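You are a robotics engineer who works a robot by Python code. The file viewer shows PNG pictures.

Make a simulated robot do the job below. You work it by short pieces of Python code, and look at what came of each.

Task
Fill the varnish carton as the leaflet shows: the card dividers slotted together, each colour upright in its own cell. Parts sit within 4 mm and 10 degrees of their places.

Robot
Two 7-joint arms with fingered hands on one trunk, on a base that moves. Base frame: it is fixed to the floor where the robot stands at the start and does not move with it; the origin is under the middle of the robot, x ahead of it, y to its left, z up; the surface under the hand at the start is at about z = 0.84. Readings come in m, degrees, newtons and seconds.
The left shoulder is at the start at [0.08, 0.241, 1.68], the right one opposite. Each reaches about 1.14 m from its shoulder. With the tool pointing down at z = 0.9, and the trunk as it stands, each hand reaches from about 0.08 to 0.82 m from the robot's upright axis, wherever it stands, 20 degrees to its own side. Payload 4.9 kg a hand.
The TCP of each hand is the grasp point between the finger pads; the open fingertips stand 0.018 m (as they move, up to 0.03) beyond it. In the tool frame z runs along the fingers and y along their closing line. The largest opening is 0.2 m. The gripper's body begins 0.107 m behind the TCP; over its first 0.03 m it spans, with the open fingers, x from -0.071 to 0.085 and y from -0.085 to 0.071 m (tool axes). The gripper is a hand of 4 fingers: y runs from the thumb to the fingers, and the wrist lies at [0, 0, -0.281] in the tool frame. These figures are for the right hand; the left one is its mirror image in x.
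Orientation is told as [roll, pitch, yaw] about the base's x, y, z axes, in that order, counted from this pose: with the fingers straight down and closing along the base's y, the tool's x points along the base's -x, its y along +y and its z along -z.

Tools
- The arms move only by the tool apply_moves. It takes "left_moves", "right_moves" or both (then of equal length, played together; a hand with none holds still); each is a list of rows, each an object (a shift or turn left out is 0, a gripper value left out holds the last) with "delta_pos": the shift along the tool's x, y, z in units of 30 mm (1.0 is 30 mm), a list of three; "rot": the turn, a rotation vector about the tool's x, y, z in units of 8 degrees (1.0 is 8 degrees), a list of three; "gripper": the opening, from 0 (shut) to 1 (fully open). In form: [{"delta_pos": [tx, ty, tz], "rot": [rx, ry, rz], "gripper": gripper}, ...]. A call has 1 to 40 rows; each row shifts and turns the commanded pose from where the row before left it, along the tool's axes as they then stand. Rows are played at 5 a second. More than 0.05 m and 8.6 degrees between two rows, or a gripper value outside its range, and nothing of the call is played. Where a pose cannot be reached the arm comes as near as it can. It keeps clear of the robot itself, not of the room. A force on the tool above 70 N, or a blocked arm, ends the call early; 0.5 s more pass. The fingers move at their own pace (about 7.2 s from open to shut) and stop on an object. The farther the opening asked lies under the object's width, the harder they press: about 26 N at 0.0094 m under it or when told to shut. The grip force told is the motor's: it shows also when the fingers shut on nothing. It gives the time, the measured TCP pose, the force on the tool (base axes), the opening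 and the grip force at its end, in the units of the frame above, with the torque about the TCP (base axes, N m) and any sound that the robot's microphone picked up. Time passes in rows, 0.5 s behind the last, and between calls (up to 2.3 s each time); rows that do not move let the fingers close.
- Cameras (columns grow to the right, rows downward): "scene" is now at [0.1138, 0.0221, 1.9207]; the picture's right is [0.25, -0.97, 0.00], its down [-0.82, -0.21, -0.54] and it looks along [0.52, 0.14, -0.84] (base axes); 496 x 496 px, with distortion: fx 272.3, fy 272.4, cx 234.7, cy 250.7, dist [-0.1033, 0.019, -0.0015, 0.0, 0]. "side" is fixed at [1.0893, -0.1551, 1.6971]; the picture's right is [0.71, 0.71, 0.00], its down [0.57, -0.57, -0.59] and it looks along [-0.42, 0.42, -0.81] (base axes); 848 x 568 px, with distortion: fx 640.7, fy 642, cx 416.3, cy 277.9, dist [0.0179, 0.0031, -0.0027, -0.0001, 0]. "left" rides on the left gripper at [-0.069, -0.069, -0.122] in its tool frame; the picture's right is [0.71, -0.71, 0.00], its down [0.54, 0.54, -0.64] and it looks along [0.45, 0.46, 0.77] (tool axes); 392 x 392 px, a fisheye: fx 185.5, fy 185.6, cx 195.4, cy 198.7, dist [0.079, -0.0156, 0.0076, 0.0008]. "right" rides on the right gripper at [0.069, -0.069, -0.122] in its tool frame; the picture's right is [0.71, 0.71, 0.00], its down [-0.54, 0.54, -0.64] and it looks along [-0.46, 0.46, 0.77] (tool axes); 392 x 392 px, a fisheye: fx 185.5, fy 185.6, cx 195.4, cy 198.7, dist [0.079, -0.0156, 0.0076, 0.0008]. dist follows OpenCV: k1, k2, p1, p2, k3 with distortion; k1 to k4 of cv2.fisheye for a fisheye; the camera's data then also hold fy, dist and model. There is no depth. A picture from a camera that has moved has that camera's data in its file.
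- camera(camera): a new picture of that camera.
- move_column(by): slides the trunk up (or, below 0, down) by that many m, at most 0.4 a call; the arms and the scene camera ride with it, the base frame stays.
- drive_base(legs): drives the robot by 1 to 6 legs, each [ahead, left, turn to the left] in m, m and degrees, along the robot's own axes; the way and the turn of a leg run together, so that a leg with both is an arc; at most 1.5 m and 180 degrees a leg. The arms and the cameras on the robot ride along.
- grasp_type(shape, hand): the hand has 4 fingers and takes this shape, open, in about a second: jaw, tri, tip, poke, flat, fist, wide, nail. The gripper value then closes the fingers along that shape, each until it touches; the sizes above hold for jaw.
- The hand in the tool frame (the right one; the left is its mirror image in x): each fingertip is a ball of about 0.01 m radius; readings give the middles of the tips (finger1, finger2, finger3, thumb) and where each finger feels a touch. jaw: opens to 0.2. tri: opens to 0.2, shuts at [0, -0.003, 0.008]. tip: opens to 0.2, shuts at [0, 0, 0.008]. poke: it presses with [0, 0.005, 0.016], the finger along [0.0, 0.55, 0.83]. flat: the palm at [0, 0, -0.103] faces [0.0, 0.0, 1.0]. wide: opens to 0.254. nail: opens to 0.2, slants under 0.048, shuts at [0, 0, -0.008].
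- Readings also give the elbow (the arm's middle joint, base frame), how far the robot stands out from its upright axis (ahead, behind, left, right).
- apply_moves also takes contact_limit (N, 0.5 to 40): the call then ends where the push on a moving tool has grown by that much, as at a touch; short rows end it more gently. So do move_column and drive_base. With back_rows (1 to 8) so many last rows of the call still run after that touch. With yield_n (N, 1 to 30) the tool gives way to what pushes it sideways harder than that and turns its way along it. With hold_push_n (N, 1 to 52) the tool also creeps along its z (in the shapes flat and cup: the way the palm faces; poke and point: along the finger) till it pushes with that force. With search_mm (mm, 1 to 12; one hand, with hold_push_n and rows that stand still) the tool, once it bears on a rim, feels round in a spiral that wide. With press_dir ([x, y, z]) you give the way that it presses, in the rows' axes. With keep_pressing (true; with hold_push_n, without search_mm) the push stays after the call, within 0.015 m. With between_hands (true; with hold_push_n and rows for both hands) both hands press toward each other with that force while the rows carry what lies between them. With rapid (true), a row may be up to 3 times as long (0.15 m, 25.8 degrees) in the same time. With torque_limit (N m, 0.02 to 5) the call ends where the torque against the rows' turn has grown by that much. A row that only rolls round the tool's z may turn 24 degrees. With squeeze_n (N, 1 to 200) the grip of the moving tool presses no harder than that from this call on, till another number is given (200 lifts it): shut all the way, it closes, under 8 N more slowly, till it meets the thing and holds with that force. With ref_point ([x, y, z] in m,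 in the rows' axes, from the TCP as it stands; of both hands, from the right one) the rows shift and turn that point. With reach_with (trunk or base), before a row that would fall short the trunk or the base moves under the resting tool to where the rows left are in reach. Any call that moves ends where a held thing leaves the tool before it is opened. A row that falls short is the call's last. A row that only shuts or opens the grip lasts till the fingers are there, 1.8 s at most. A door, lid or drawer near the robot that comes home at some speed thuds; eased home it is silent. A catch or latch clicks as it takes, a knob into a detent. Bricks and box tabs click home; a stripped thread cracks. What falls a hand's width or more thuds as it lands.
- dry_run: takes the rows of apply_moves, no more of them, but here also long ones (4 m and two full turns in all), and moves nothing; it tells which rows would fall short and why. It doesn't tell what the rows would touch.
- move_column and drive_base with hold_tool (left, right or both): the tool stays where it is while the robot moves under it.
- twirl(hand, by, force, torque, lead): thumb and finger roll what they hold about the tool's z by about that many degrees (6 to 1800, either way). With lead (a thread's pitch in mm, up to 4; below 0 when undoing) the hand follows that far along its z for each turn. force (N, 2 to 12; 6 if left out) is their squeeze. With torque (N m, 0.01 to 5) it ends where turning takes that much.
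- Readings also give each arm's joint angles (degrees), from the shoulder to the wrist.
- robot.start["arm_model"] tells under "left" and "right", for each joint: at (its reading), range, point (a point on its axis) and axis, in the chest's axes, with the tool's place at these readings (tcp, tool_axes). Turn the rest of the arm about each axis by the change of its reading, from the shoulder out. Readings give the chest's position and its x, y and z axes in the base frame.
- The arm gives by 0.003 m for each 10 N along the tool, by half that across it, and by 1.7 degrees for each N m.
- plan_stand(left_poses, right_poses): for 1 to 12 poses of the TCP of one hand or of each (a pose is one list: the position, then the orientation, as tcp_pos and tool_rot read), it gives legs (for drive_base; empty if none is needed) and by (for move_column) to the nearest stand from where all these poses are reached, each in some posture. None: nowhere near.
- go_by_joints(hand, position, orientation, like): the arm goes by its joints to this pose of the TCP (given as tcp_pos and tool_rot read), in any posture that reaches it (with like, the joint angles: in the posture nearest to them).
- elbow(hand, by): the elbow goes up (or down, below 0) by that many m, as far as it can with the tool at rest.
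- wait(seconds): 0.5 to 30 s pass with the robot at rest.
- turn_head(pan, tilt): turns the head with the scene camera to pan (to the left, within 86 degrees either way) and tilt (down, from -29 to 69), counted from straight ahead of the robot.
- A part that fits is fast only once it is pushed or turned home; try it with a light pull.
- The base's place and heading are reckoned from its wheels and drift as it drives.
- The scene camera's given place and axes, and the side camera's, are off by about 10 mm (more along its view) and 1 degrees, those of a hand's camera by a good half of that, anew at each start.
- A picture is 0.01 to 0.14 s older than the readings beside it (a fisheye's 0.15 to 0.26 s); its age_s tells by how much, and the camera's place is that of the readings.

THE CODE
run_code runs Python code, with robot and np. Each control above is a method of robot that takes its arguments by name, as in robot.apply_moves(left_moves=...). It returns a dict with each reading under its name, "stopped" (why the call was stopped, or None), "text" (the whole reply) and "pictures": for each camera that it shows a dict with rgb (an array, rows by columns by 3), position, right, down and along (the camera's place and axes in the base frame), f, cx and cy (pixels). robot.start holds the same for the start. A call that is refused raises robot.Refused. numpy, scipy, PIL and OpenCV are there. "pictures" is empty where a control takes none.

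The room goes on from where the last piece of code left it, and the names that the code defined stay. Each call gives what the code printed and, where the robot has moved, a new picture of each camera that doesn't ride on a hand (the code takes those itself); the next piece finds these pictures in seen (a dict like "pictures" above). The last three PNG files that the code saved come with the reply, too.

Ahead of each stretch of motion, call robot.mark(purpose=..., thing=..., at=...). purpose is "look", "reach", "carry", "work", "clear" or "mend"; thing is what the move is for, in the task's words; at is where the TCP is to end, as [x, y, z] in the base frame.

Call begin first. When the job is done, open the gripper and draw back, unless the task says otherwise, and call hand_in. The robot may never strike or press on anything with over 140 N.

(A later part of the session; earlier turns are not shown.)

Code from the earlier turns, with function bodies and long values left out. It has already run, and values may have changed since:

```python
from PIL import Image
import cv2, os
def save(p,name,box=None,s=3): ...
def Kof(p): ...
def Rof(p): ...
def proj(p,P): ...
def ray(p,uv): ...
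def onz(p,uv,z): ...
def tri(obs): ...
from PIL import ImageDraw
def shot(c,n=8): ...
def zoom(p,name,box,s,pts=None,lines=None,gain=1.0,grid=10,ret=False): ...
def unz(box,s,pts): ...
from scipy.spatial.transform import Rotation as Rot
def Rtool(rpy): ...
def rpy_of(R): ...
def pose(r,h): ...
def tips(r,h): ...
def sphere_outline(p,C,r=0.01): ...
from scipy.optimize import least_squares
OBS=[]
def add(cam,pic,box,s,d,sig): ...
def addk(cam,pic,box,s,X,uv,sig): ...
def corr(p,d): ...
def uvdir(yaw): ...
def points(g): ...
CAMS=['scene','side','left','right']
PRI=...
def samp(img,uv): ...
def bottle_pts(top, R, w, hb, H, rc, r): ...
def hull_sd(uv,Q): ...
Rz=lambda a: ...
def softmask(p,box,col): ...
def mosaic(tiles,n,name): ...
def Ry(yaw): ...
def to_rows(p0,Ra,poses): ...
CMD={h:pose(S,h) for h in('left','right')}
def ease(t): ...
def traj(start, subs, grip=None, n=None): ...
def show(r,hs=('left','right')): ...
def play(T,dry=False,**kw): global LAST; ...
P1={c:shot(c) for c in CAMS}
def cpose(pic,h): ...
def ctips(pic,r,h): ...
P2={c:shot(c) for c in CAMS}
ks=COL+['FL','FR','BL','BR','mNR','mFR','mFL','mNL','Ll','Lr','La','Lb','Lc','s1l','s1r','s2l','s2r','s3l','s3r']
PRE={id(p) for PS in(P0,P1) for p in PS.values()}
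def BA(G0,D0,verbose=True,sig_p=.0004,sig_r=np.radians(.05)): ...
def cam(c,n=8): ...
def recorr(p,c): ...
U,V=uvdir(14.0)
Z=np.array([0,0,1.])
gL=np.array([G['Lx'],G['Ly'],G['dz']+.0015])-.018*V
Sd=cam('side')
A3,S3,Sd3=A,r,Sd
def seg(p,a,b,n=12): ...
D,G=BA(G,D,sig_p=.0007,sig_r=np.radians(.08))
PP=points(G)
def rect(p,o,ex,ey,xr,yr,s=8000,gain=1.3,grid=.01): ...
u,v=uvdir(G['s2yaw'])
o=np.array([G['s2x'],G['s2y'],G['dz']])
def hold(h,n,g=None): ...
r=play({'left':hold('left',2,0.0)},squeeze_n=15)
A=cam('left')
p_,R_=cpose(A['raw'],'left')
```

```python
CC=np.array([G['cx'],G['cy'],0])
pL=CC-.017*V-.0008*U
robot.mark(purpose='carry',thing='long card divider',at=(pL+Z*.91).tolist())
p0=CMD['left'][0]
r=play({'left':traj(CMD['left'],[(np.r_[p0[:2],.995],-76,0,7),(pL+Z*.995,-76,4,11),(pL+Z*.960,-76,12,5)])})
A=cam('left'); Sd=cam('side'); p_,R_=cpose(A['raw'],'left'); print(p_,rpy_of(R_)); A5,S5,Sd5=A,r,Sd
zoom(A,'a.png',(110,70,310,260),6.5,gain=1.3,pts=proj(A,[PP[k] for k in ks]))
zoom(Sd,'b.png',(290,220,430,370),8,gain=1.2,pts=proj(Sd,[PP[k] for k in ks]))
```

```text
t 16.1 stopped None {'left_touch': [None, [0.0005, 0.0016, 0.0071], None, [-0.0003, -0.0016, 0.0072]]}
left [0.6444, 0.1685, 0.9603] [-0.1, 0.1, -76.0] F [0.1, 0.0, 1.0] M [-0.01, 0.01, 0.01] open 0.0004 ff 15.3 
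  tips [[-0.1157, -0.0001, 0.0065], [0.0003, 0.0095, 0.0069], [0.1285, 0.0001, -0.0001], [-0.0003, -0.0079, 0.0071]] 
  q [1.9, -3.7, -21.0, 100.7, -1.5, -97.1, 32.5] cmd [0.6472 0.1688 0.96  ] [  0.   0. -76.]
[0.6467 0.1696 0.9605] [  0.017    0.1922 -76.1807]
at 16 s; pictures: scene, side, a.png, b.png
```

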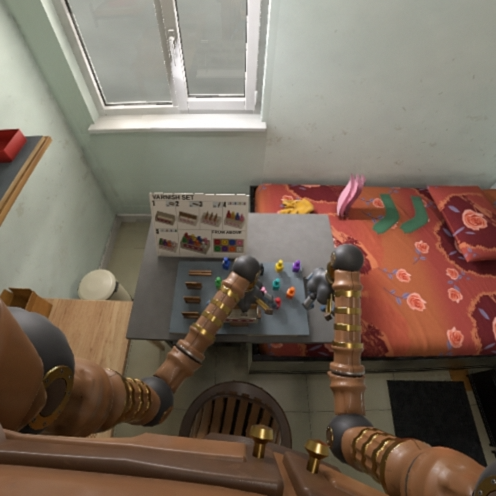

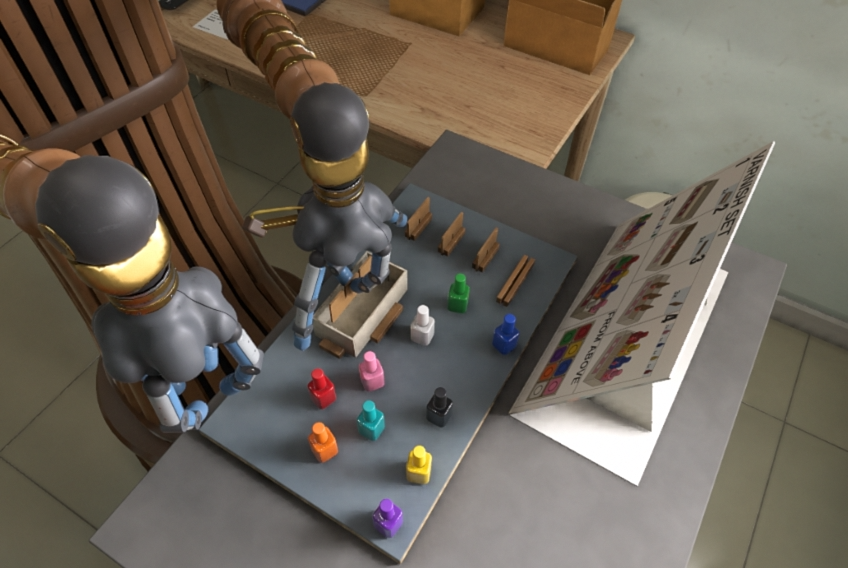

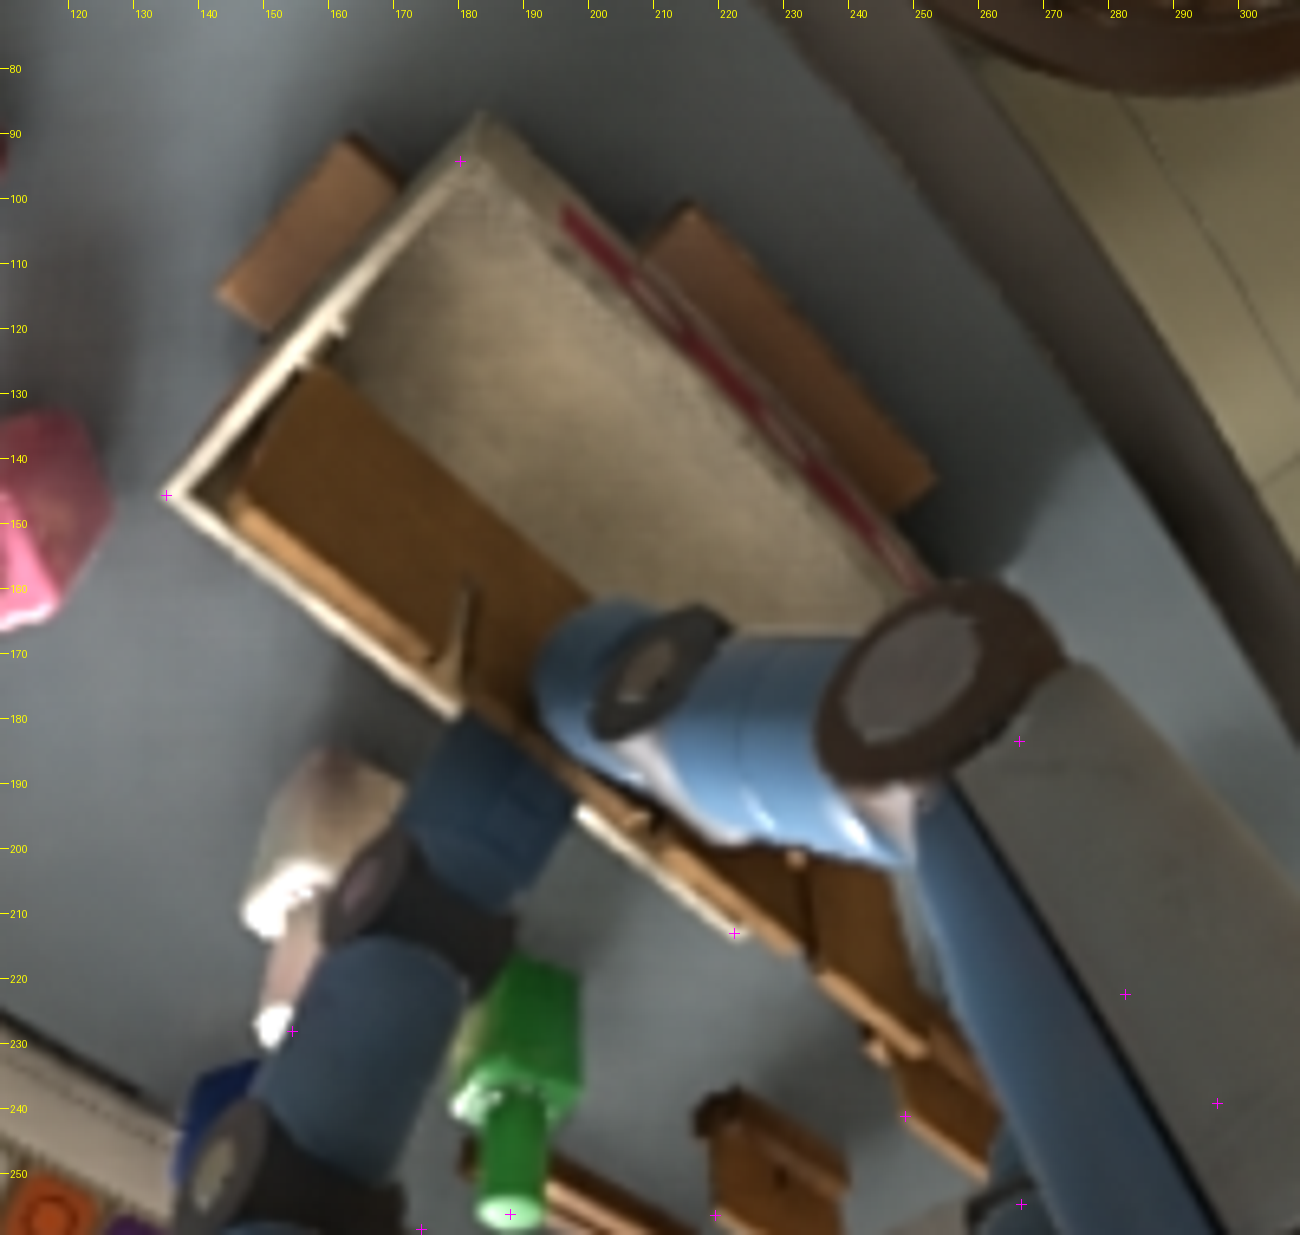

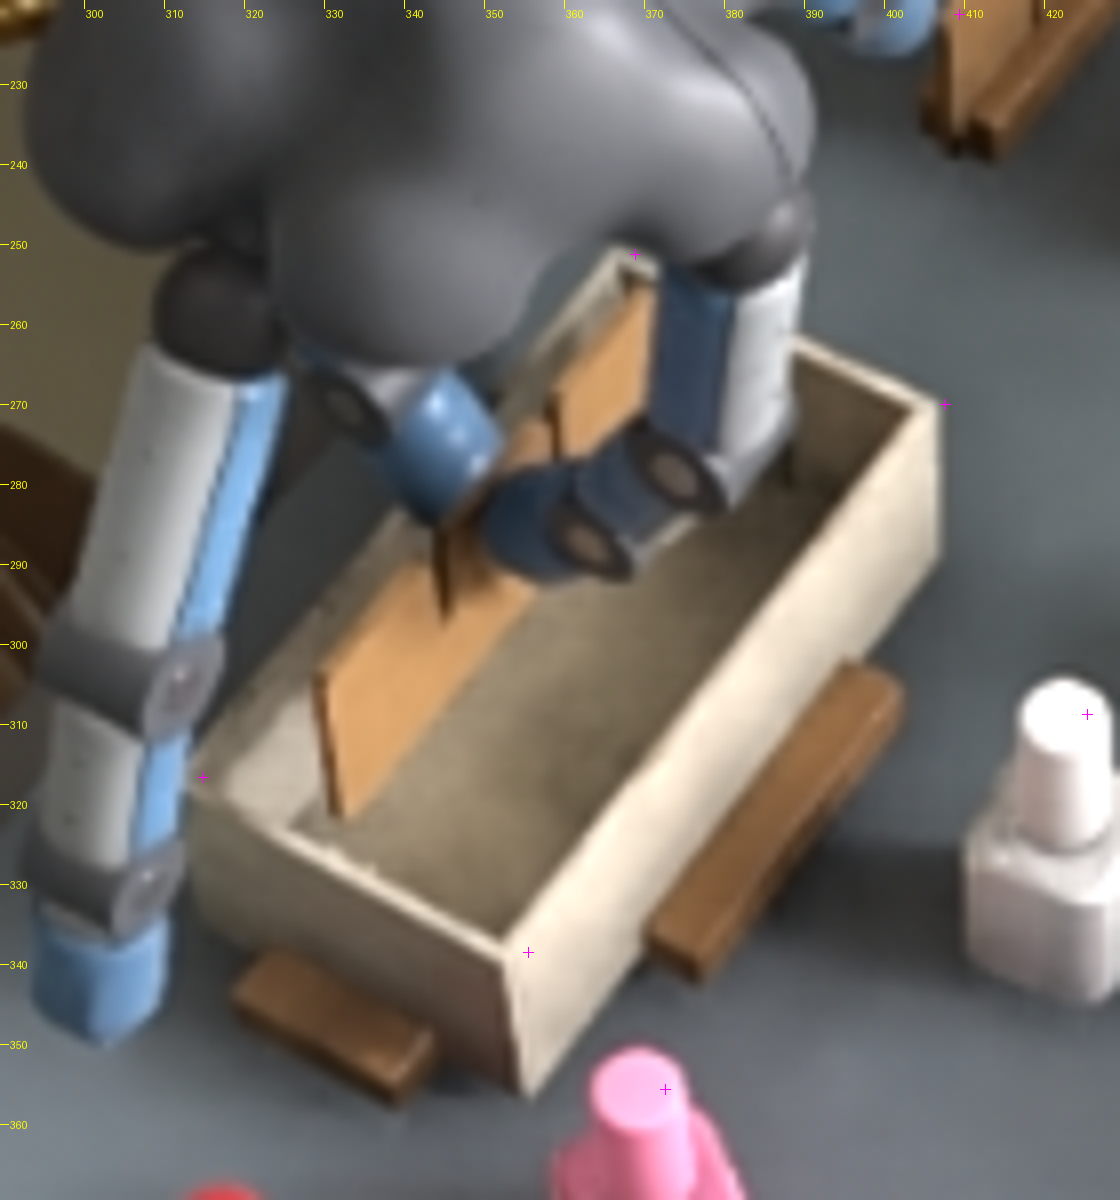

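```python
import inspect
def BA(G0,D0,verbose=True,sig_p=.0006,sig_r=np.radians(.08)):
    keys=list(G0); groups={}
    for o in OBS: groups.setdefault(id(o[1]),[]).append(o)
    hg=[k for k,ob in groups.items() if ob[0][0] in('left','right')]; nk=24+len(keys)
    pre={k:(np.array([o[3] for o in ob]),np.array([o[4] for o in ob])[:,None]) for k,ob in groups.items()}
    def unpack(x): return {c:x[6*i:6*i+6] for i,c in enumerate(CAMS)},dict(zip(keys,x[24:nk]))
    def res(x,show=False):
        D,g=unpack(x); P=points(g); out=[]; c0=np.array([.7,.2,0]); Ro=Rz(g['oyaw'])
        for k,ob in groups.items():
            cam,pic=ob[0][:2]
            isn=np.array([isinstance(o[2],str) for o in ob])
            X=np.array([P[o[2]] if isinstance(o[2],str) else o[2] for o in ob])
            if k in PRE: X[isn]=(X[isn]-c0)@Ro.T+c0+[g['ox'],g['oy'],0]
            elif cam=='side': X=(X-c0)@Ro.T+c0+[g['ox'],g['oy'],0]
            if k in hg:
                n=x[nk+6*hg.index(k):][:6]; c=np.array(pic['position']); X[isn]=X[isn]+n[:3]+np.cross(n[3:],X[isn]-c)
                out.append(n/np.array([sig_p]*3+[sig_r]*3))
            e=proj(corr(pic,D[cam]),X)-pre[k][0]; out.append((e/pre[k][1]).ravel())
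            if show: print(cam,'rms %.2f'%np.sqrt((e**2).mean()),np.round(n[:3]*1000,1) if k in hg else '',[(o[2] if isinstance(o[2],str) else 'tip',tuple(np.round(j,1).tolist())) for o,j in zip(ob,e) if np.abs(j).max()>0.9])
        for c in CAMS: out.append(D[c]/np.array(PRI[c]))
        out.append([(g['wall']-.003)/.0005])
        return np.concatenate(out)
    x0=np.r_[np.concatenate([D0[c] for c in CAMS]),[G0[k] for k in keys],np.zeros(6*len(hg))]
    s=least_squares(res,x0,loss='soft_l1',f_scale=2,x_scale='jac',max_nfev=25)
    D,g=unpack(s.x); sd_=np.sqrt(np.diag(np.linalg.pinv(s.jac.T@s.jac)))
    if verbose:
        res(s.x,True)
        for i,c in enumerate(CAMS): print(c,D[c][:3]*1000,np.degrees(D[c][3:]),'+-',np.round(sd_[6*i:6*i+3]*1000,1),np.round(np.degrees(sd_[6*i+3:6*i+6]),2))
        print({k:round(float(g[k]),4) for k in keys})
    return D,g
def recorr(p,c):
    q=corr(p,D[c]); q['raw']=p
    if c=='side':
        c0=np.array([.7,.2,0]); Ro=Rz(G['oyaw'])
        q['position']=Ro.T@(q['position']-c0-[G['ox'],G['oy'],0])+c0
        for k in('right','down','along'): q[k]=Ro.T@q[k]
    return q
def cam(c,n=8): return recorr(shot(c,n),c)
add('left',A5['raw'],(110,70),6.5,dict(BR=(172,492),BL=(737,932),green=(511,1211),s2r=(905,1115)),0.4)
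D,G=BA(G,D); PP=points(G)
A=recorr(A5['raw'],'left'); Sd=recorr(Sd5['raw'],'side')
U,V=uvdir(G['cyaw']); CC=np.array([G['cx'],G['cy'],0]); RC=np.c_[U,V,Z]
def cuv(X): return np.round((np.array(X)-CC)@RC*1000,1)
def fitpose(obs,x0,prior=None):
    # obs: (cam, model point in (u,v,z), uv, sigma); x: origin in carton axes (m) and rotvec (deg)
    def W(x,m): return CC+RC@(x[:3]+Rot.from_rotvec(x[3:6],degrees=True).apply(m))
    def rs(x):
        e=[(proj(c,W(x,m))[0]-uv)/s for c,m,uv,s in obs]
        if prior: e.append(prior(x,W))
        return np.concatenate(e)
    s=least_squares(rs,x0,x_scale=[.001]*3+[1]*3); sd_=np.sqrt(np.diag(np.linalg.pinv(s.jac.T@s.jac)))
    print('pos mm',np.round(s.x[:3]*1000,1),'rot',np.round(s.x[3:],2),'sd',np.round(sd_[:3]*1000,2),np.round(sd_[3:],2),'\nres',np.round(s.fun,1))
    return s.x,W
a=lambda *q:unz((110,70),6.5,q); b=lambda *q:unz((290,220),8,q)
hl=G['LL']/2; pt=G['pitch']; th=.0017
obs=[(A,(0,-hl,0),a(232,511),.4),(A,(0,hl,0),a(924,1054),.5),(A,(0,pt,-.001),a(808,963),.5),(A,(-th,-hl,-.045),a(316,362),.6),(A,(-th,-pt,-.023),a(472,592),.8),
     (Sd,(0,-hl,0),b(320,678),.3),(Sd,(0,-hl,-.045),b(340,820),.3),(Sd,(0,pt,-.001),b(552,398),.4),(Sd,(0,hl,0),b(640,283),.8),(Sd,(th,-pt,-.023),b(448,617),.6)]
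x,W=fitpose(obs,[0,0,.96,0,0,0])
print('bottom corners',cuv(W(x,(0,-hl,-.045))),cuv(W(x,(0,hl,-.045))),'tcp',cuv(cpose(A['raw'],'left')[0]))
print('ribs',cuv(onz(A,[a(340,329),a(305,363)],G['cz']-.001)),cuv(onz(Sd,[b(333,850),b(372,868)],G['cz']-.001)))
def plate_lines(c,x,W,hl,H=.045): return [seg(c,W(x,(s*th,)+e0),W(x,(s*th,)+e1)) for s in(-1,1) for e0,e1 in[((-hl,0),(hl,0)),((hl,0),(hl,-H)),((hl,-H),(-hl,-H)),((-hl,-H),(-hl,0))]]
def rim_lines(c): return [seg(c,PP[i],PP[j]) for i,j in[('FL','BL'),('BL','BR'),('BR','FR'),('FR','FL')]]
zoom(A,'a.png',(110,70,310,260),6.5,gain=1.3,lines=plate_lines(A,x,W,hl)+rim_lines(A))
zoom(Sd,'b.png',(290,220,430,370),8,gain=1.2,lines=plate_lines(Sd,x,W,hl)+rim_lines(Sd))
```

```text
side rms 0.49  [('Lr', (0.9, -0.2)), ('s2r', (-0.5, 1.3)), ('tip', (-1.4, 1.9)), ('tip', (1.4, 0.0)), ('tip', (0.3, 1.2)), ('tip', (1.1, 0.3))]
left rms 0.50 [-0.1 -0.1 -0.1] [('Lb', (-0.9, 0.6)), ('s3l', (-1.3, -0.3)), ('s2r', (0.9, -0.2)), ('tip', (0.2, 1.6))]
right rms 0.39 [ 0.2 -0.  -0.1] [('tip', (0.1, 1.5))]
scene rms 0.30  [('tip', (0.1, -1.6))]
left rms 0.46 [-1.1  0.1  0.3] [('tip', (1.1, 0.5)), ('tip', (-0.2, 1.8))]
side rms 0.46  []
left rms 0.38 [1.1 0.1 0.6] [('s2r', (0.0, 1.5))]
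right rms 0.53 [0.2 0.5 0.1] [('tip', (-0.7, 1.2)), ('tip', (0.0, -1.4)), ('tip', (1.1, 0.9))]
right rms 0.25 [ 0.1 -0.2 -0.2] []
side rms 0.77  [('tip', (-1.1, 0.3)), ('tip', (-1.3, 0.1)), ('tip', (-1.2, 0.4))]
left rms 0.34 [-0.1  0.5 -0.1] []
left rms 0.14 [ 0.2  0.1 -0.2] []
scene [-1.4301 -8.1725 -3.7756] [-0.1304 -0.2396  0.233 ] +- [5.3 5.9 3.4] [0.29 0.25 0.17]
side [-1.2291  2.7891  2.3089] [ 0.2744  0.3909 -0.0186] +- [2.1 1.9 1.3] [0.12 0.13 0.09]
left [-0.8078  5.6233 -0.5379] [-0.4981 -0.1858  0.063 ] +- [0.6 0.6 0.8] [0.11 0.12 0.1 ]
right [-6.4097  1.9351 -1.7562] [-0.4852  0.2539 -0.2031] +- [0.6 0.7 1. ] [0.16 0.14 0.11]
{'cx': 0.6423, 'cy': 0.1843, 'cyaw': 13.8467, 'cL': 0.1432, 'cW': 0.0717, 'cz': 0.9063, 'mz': 0.8561, 'capz': 0.9297, 'dz': 0.9021, 'mx': 0.7208, 'my': 0.2029, 'myaw': 13.854, 'mL': 0.5576, 'mW': 0.3278, 'Lx': 0.7751, 'Ly': 0.3971, 'Lyaw': 13.8245, 'LL': 0.1381, 'pitch': 0.0363, 'sL': 0.0662, 'wall': 0.0031, 's1x': 0.5811, 's1y': 0.3697, 's1yaw': 12.762, 's2x': 0.6447, 's2y': 0.3847, 's2yaw': 13.3202, 's3x': 0.7075, 's3y': 0.3997, 's3yaw': 14.0768, 'redx': 0.7127, 'redy': 0.0453, 'yellowx': 0.8847, 'yellowy': 0.0658, 'bluex': 0.8379, 'bluey': 0.2953, 'pinkx': 0.7426, 'pinky': 0.1131, 'greenx': 0.7397, 'greeny': 0.2989, 'purplex': 0.9034, 'purpley': -0.0079, 'orangex': 0.7731, 'orangey': -0.0028, 'whitex': 0.7403, 'whitey': 0.2189, 'tealx': 0.7954, 'tealy': 0.0628, 'blackx': 0.8477, 'blacky': 0.1422, 'ox': -0.0013, 'oy': -0.0027, 'oyaw': -0.2406}
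pos mm [ -0.4  -1.6 960.5] rot [-2.74  0.64  1.07] sd [0.22 0.2  0.33] [0.26 0.59 0.2 ] 
res [ -5.6  -4.2   0.7 -10.5   0.2 -10.8  -6.8  -3.5  -3.   -6.8  -1.5   1.1  -2.8   4.1  29.8 -34.3  15.9 -17.4  -2.    3.7]
bottom corners [  0.5 -72.7 918.8] [ -2.2  65.2 912.2] tcp [  0.7 -15.4 960.5]
ribs [[ -3.7 -68.1 905.3]
 [  4.1 -68.6 905.3]] [[ -3.3 -69.9 905.3]
 [  5.  -69.4 905.3]]
at 16 s; pictures: a.png, b.png
```

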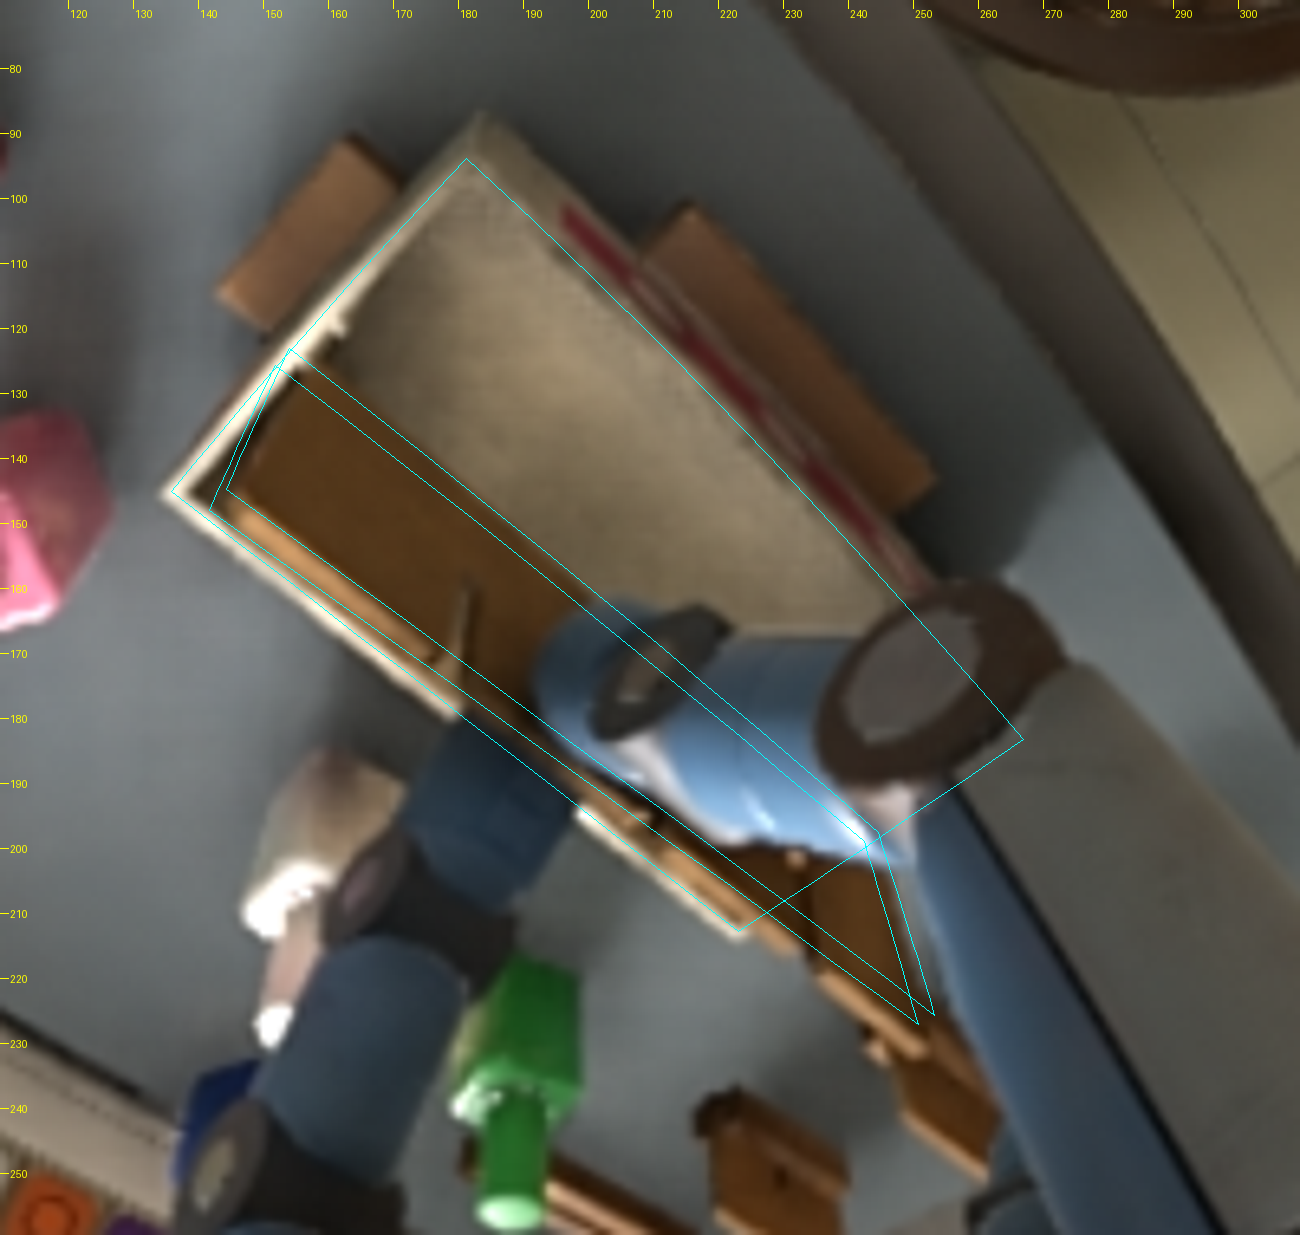

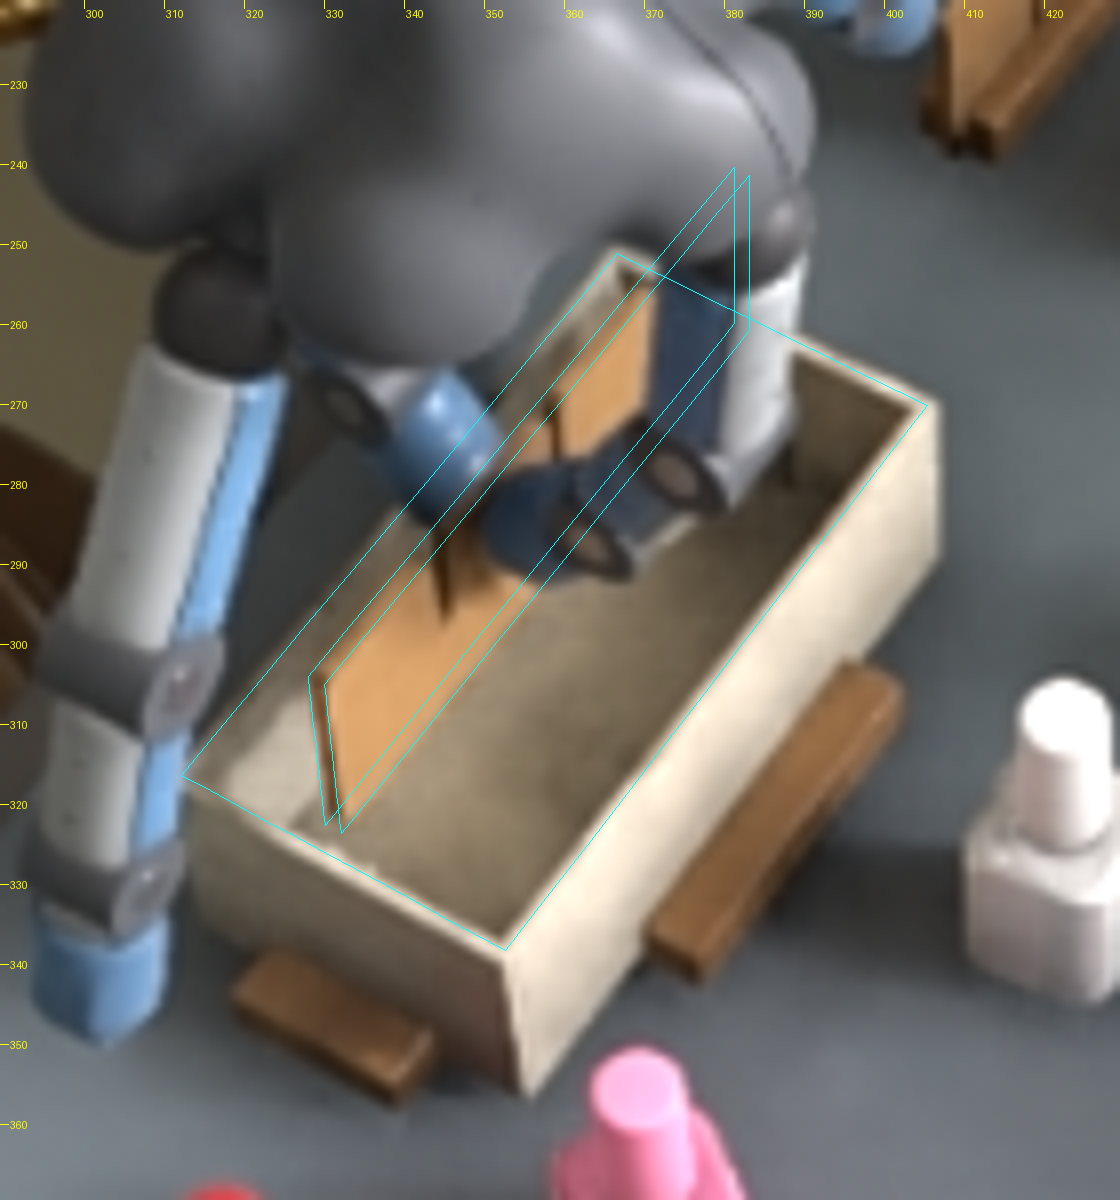

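```python
obs[7]=(Sd,(0,0,-.001),b(552,398),.4); obs[8]=(Sd,(0,pt,-.001),b(650,276),1.0)
x,W=fitpose(obs,[0,0,.96,0,0,0])
print('bottom corners',cuv(W(x,(0,-hl,-.045))),cuv(W(x,(0,hl,-.045))),'tcp',cuv(cpose(A['raw'],'left')[0]))
zoom(A,'a.png',(110,70,310,260),6.5,gain=1.3,lines=plate_lines(A,x,W,hl)+rim_lines(A))
zoom(Sd,'b.png',(290,220,430,370),8,gain=1.2,lines=plate_lines(Sd,x,W,hl)+rim_lines(Sd))
L1=recorr(P1['left'],'left')
mosaic([rect(A,CC+Z*G['cz'],-V,U,(.05,.08),(-.02,.02),s=16000,gain=1.,grid=.005),rect(L1,CC+Z*G['cz']-V*.069,-U,Z,(-.02,.02),(-.055,.01),s=12000,grid=.005)],2,'c.png')
```

```text
pos mm [  1.1   0.3 963. ] rot [-0.38  1.36 -0.1 ] sd [0.23 0.21 0.34] [0.28 0.59 0.22] 
res [-0.5 -0.7  0.4  1.2  0.4 -0.7 -1.  -0.1 -0.5 -3.2  1.2 -1.6  1.2 -2.3 -0.6  2.6  1.5 -0.5  0.1  0.9]
bottom corners [ -0.1 -69.  918.5] [  0.1  69.1 917.6] tcp [  0.7 -15.4 960.5]
at 16 s; pictures: a.png, b.png, c.png
```

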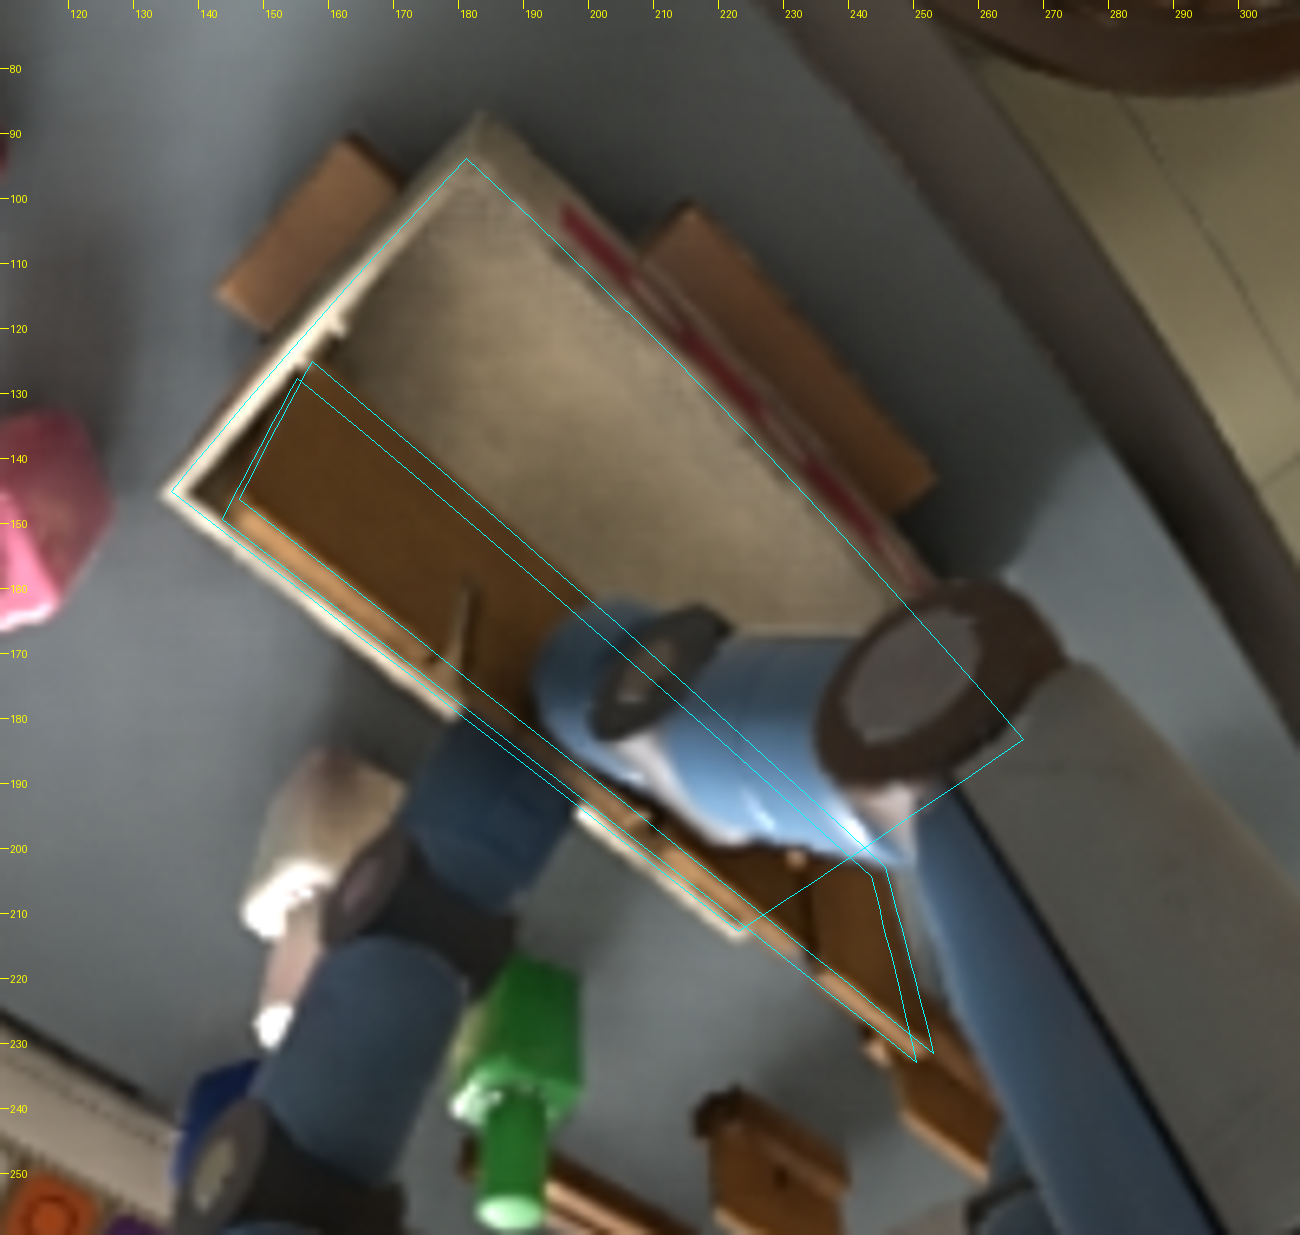

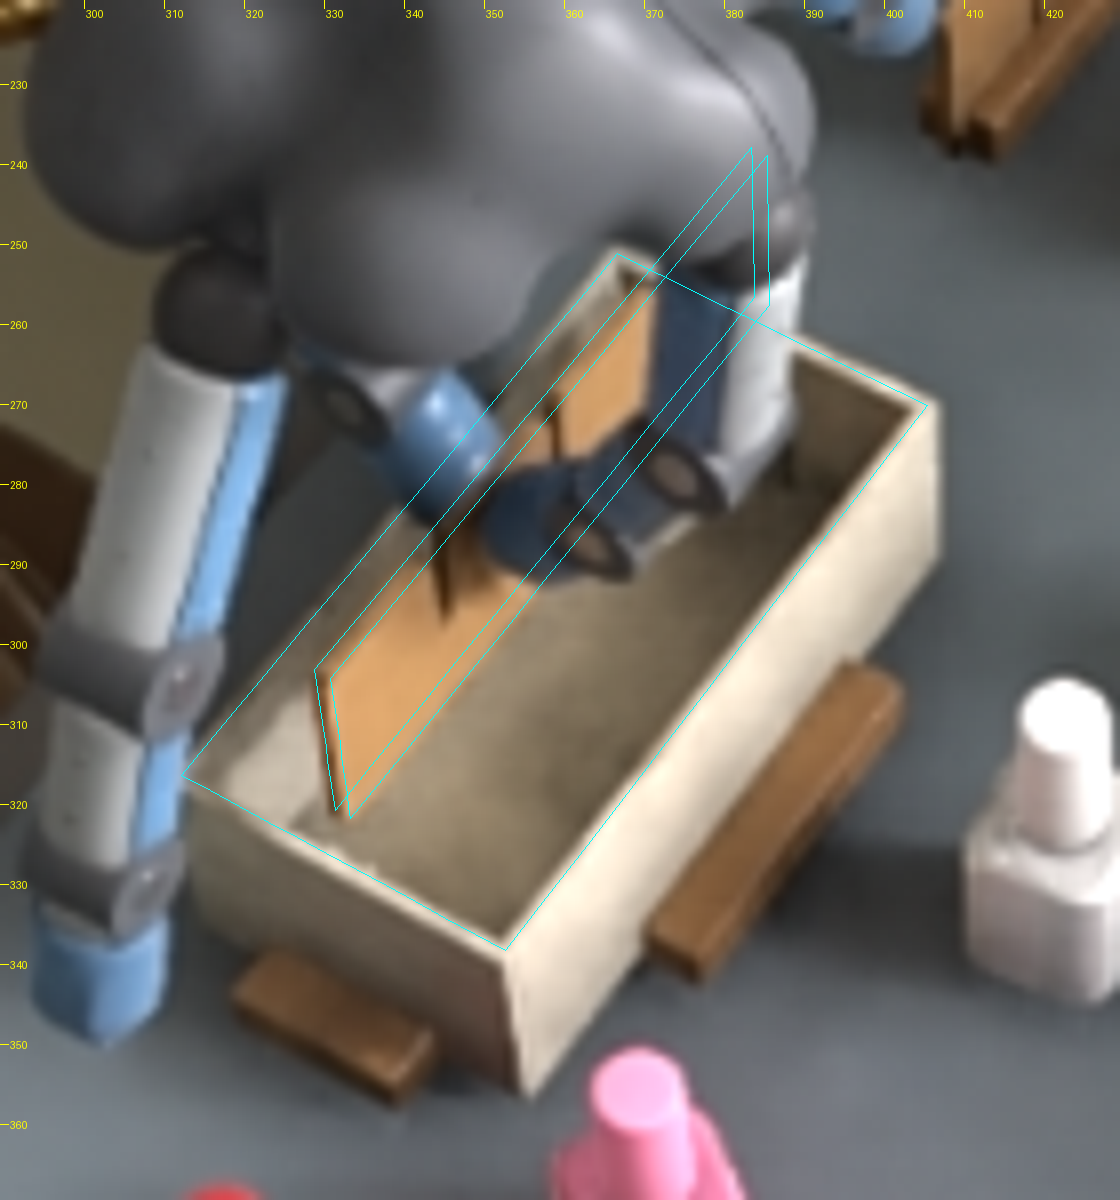

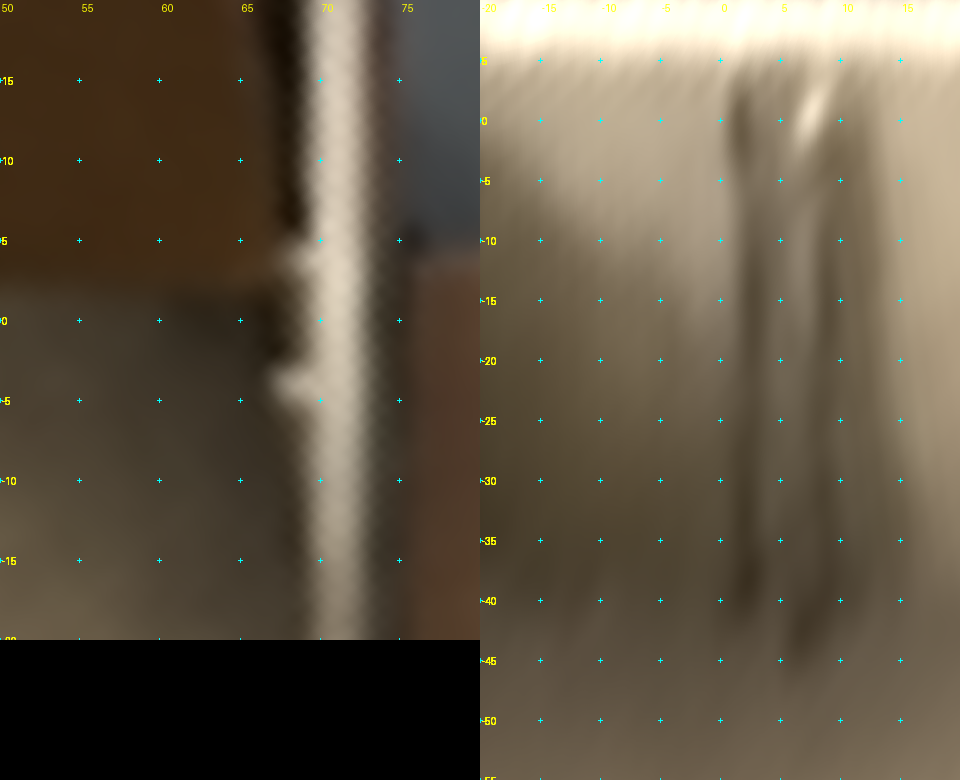

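```python
p_,R_=cpose(A['raw'],'left')
X,e=tri([(A,a(362,893)),(Sd,b(587,543))]); dip=R_.T@(X-p_); print('f2 DIP',dip,e)
sl=(.0069-dip[2])/(dip[1]-.0095); clear=lambda y:(y-.0095)*sl-.01*np.sqrt(1+sl*sl)
print('finger meets rim at tcp z',G['cz']+.0069-clear(.0337))
p0=CMD['left'][0]; p1=p0+.0003*V-.0002*U
r=play({'left':traj(CMD['left'],[(p1,-76,0,3),(np.r_[(p1-.0003*U)[:2],.912],-76,0,13)])},contact_limit=3)
A=cam('left'); Sd=cam('side'); p_,R_=cpose(A['raw'],'left'); print(cuv(p_),rpy_of(R_))
zoom(A,'a.png',(100,60,310,260),6,gain=1.3,lines=rim_lines(A))
zoom(Sd,'b.png',(290,220,430,370),8,gain=1.2)
```

```text
f2 DIP [-0.0109  0.0276 -0.0122] [array([-0.5, -0.7]), array([ 0.3, -0.5])]
finger meets rim at tcp z 0.9020855206440855
t 18.2 stopped stopped in row 8 (left hand): the force on the tool changed by as much as was asked; the commanded pose now lies on the row's line, as far along as the tool got {'left_touch': [None, [0.0002, 0.0023, 0.0074], None, [0.0003, -0.0006, 0.0067]]}
left [0.6459, 0.169, 0.9402] [-0.1, 0.2, -76.0] F [-0.3, 0.1, 1.2] M [0.07, 0.02, -0.01] open 0.0005 ff 14.8 
  tips [[-0.1157, -0.0001, 0.0065], [0.0003, 0.0095, 0.0069], [0.1285, 0.0001, -0.0001], [-0.0003, -0.0079, 0.0071]] 
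  q [1.8, -3.8, -20.9, 97.8, -1.5, -94.3, 32.5] cmd [0.6459 0.169  0.9402] [ -0.1   0.2 -76. ]
[ -0.2 -14.9 939.3] [ -0.0073   0.1466 -76.1996]
at 18 s; pictures: scene, side, a.png, b.png
```

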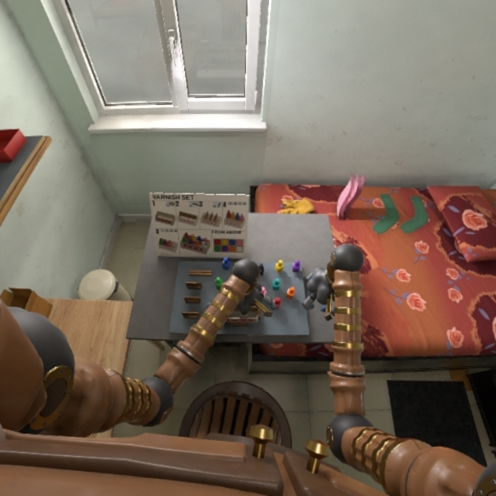

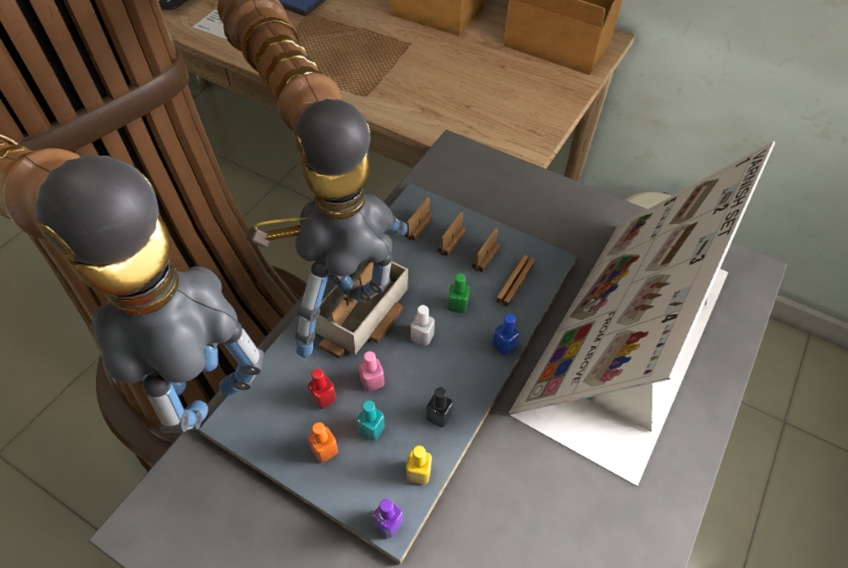

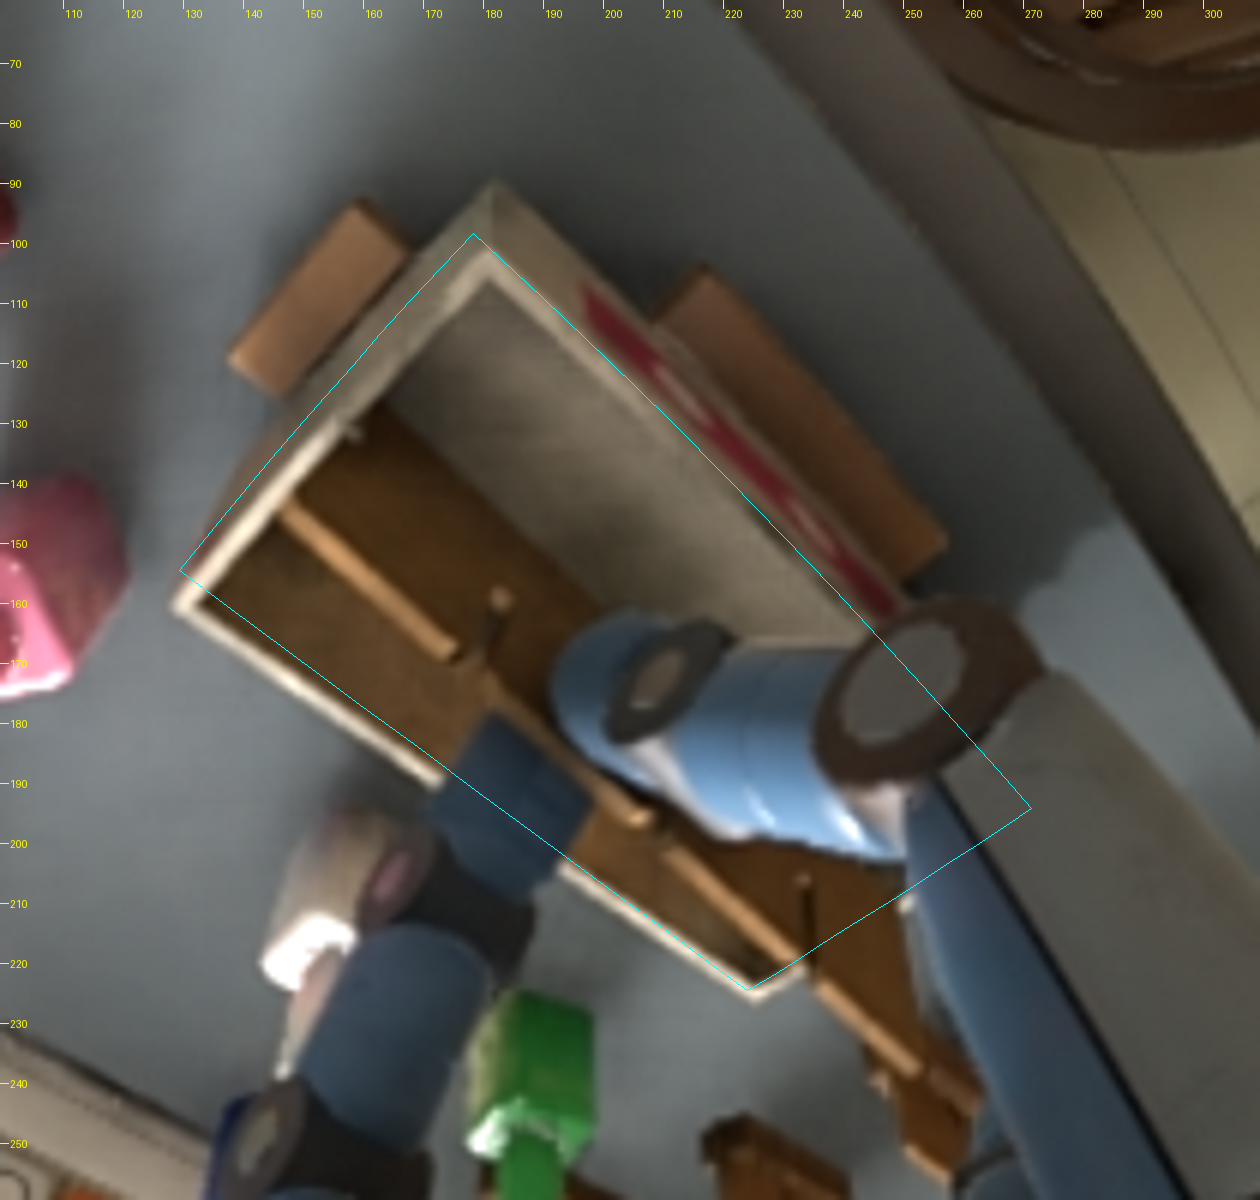

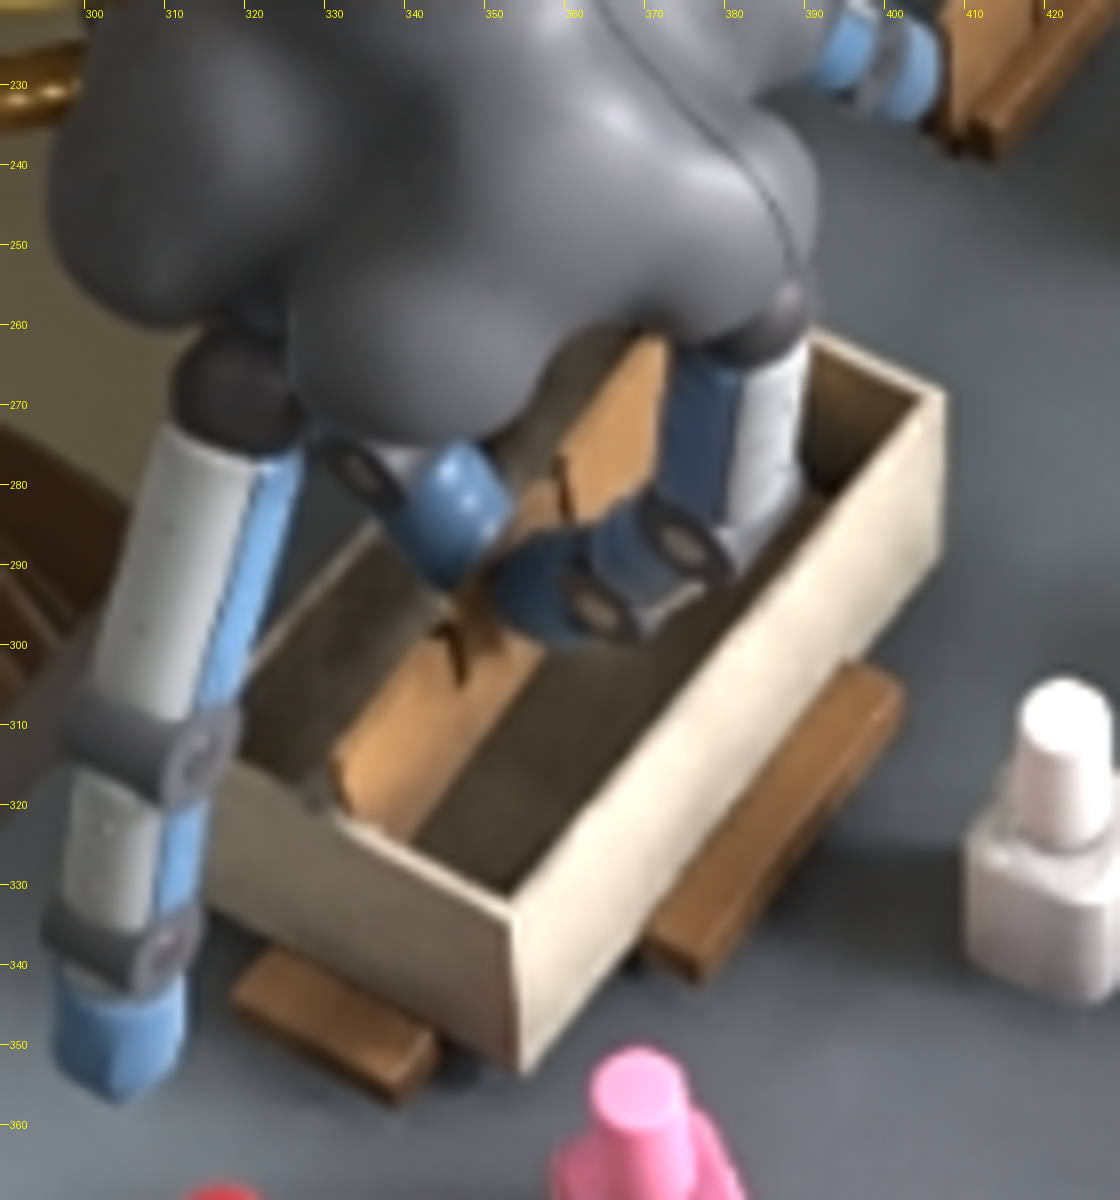

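```python
A6,Sd6=A,Sd
a=lambda *q:unz((100,60),6,q); b=lambda *q:unz((290,220),8,q)
cw,cl=G['cW']/2,G['cL']/2; ch=G['cz']-G['mz']; w2=.0015
xc,W=fitpose([(A,(cw,-cl,0),a(181,604),.4),(A,(cw,cl,0),a(757,994),.4),(A,(-cw,-cl,0),a(488,262),.5),(A,(-cw-w2,-cl-w2,-ch),a(494,178),.6),
  (Sd,(cw,cl,0),b(932,395),.3),(Sd,(cw,-cl,0),b(511,908),.3),(Sd,(cw+w2,-cl-w2,-ch),b(524,1078),.4),(Sd,(cw+w2,cl+w2,-ch),b(946,553),.5)],[0,0,.906,0,0,0])
for n,m in[('left inner rim mid',(0,cl-w2,0)),('right inner rim mid',(0,-cl+w2,0)),('left bottom',(0,cl+w2,-ch)),('right bottom',(0,-cl-w2,-ch))]: print(n,cuv(W(xc,m)))
obs=[(A,(0,-hl,0),a(282,506),.6),(A,(0,hl,0),a(918,1072),.5),(A,(0,pt,-.001),a(810,975),.5),(A,(-th,pt,-.023),a(803,878),1.),(A,(-th,-pt,-.023),a(503,592),.8),
     (Sd,(0,-hl,0),b(334,757),.4),(Sd,(0,-pt,-.001),b(447,630),.5),(Sd,(0,0,-.001),b(560,462),.4),(Sd,(th,-pt,-.023),b(464,685),.6)]
x,W=fitpose(obs,[0,0,.94,0,0,0])
print('bottom corners',cuv(W(x,(0,-hl,-.045))),cuv(W(x,(0,hl,-.045))))
Sc=cam('scene'); Rr=cam('right')
zoom(A,'a.png',(200,180,280,260),12,gain=1.8,lines=plate_lines(A,x,W,hl)+[seg(A,W(xc,(cw,cl-s,0)),W(xc,(-cw,cl-s,0))) for s in(-w2,w2)])
zoom(Rr,'b.png',(280,70,392,200),8,gain=1.3)
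zoom(Sc,'c.png',(200,275,290,340),12,gain=1.3)
```

```text
pos mm [ -0.4   3.1 910.1] rot [-3.58 -0.62 -0.04] sd [0.21 0.21 0.45] [0.24 0.5  0.15] 
res [ 0.4  1.1  0.1  0.6  0.5 -1.1 -0.2  0.   0.7 -0.1 -0.3  1.1  0.3 -0.5 -1.5  0.9]
left inner rim mid [ -0.3  73.1 905.7]
right inner rim mid [ -0.4 -66.8 914.5]
left bottom [  0.2  72.9 855.4]
right bottom [  0.1 -73.  864.5]
pos mm [  0.6   0.5 943.1] rot [ 5.79  0.95 -0.37] sd [0.25 0.3  0.41] [0.39 1.52 0.28] 
res [ 0.6  1.   0.3  1.2 -0.9 -1.4  0.4  0.1  0.3  0.5  0.7  0.2 -1.1 -2.4 -1.4  2.7  0.3 -0.2]
bottom corners [ -0.7 -63.7 891.4] [  0.3  73.7 905.3]
at 18 s; pictures: a.png, b.png, c.png
```

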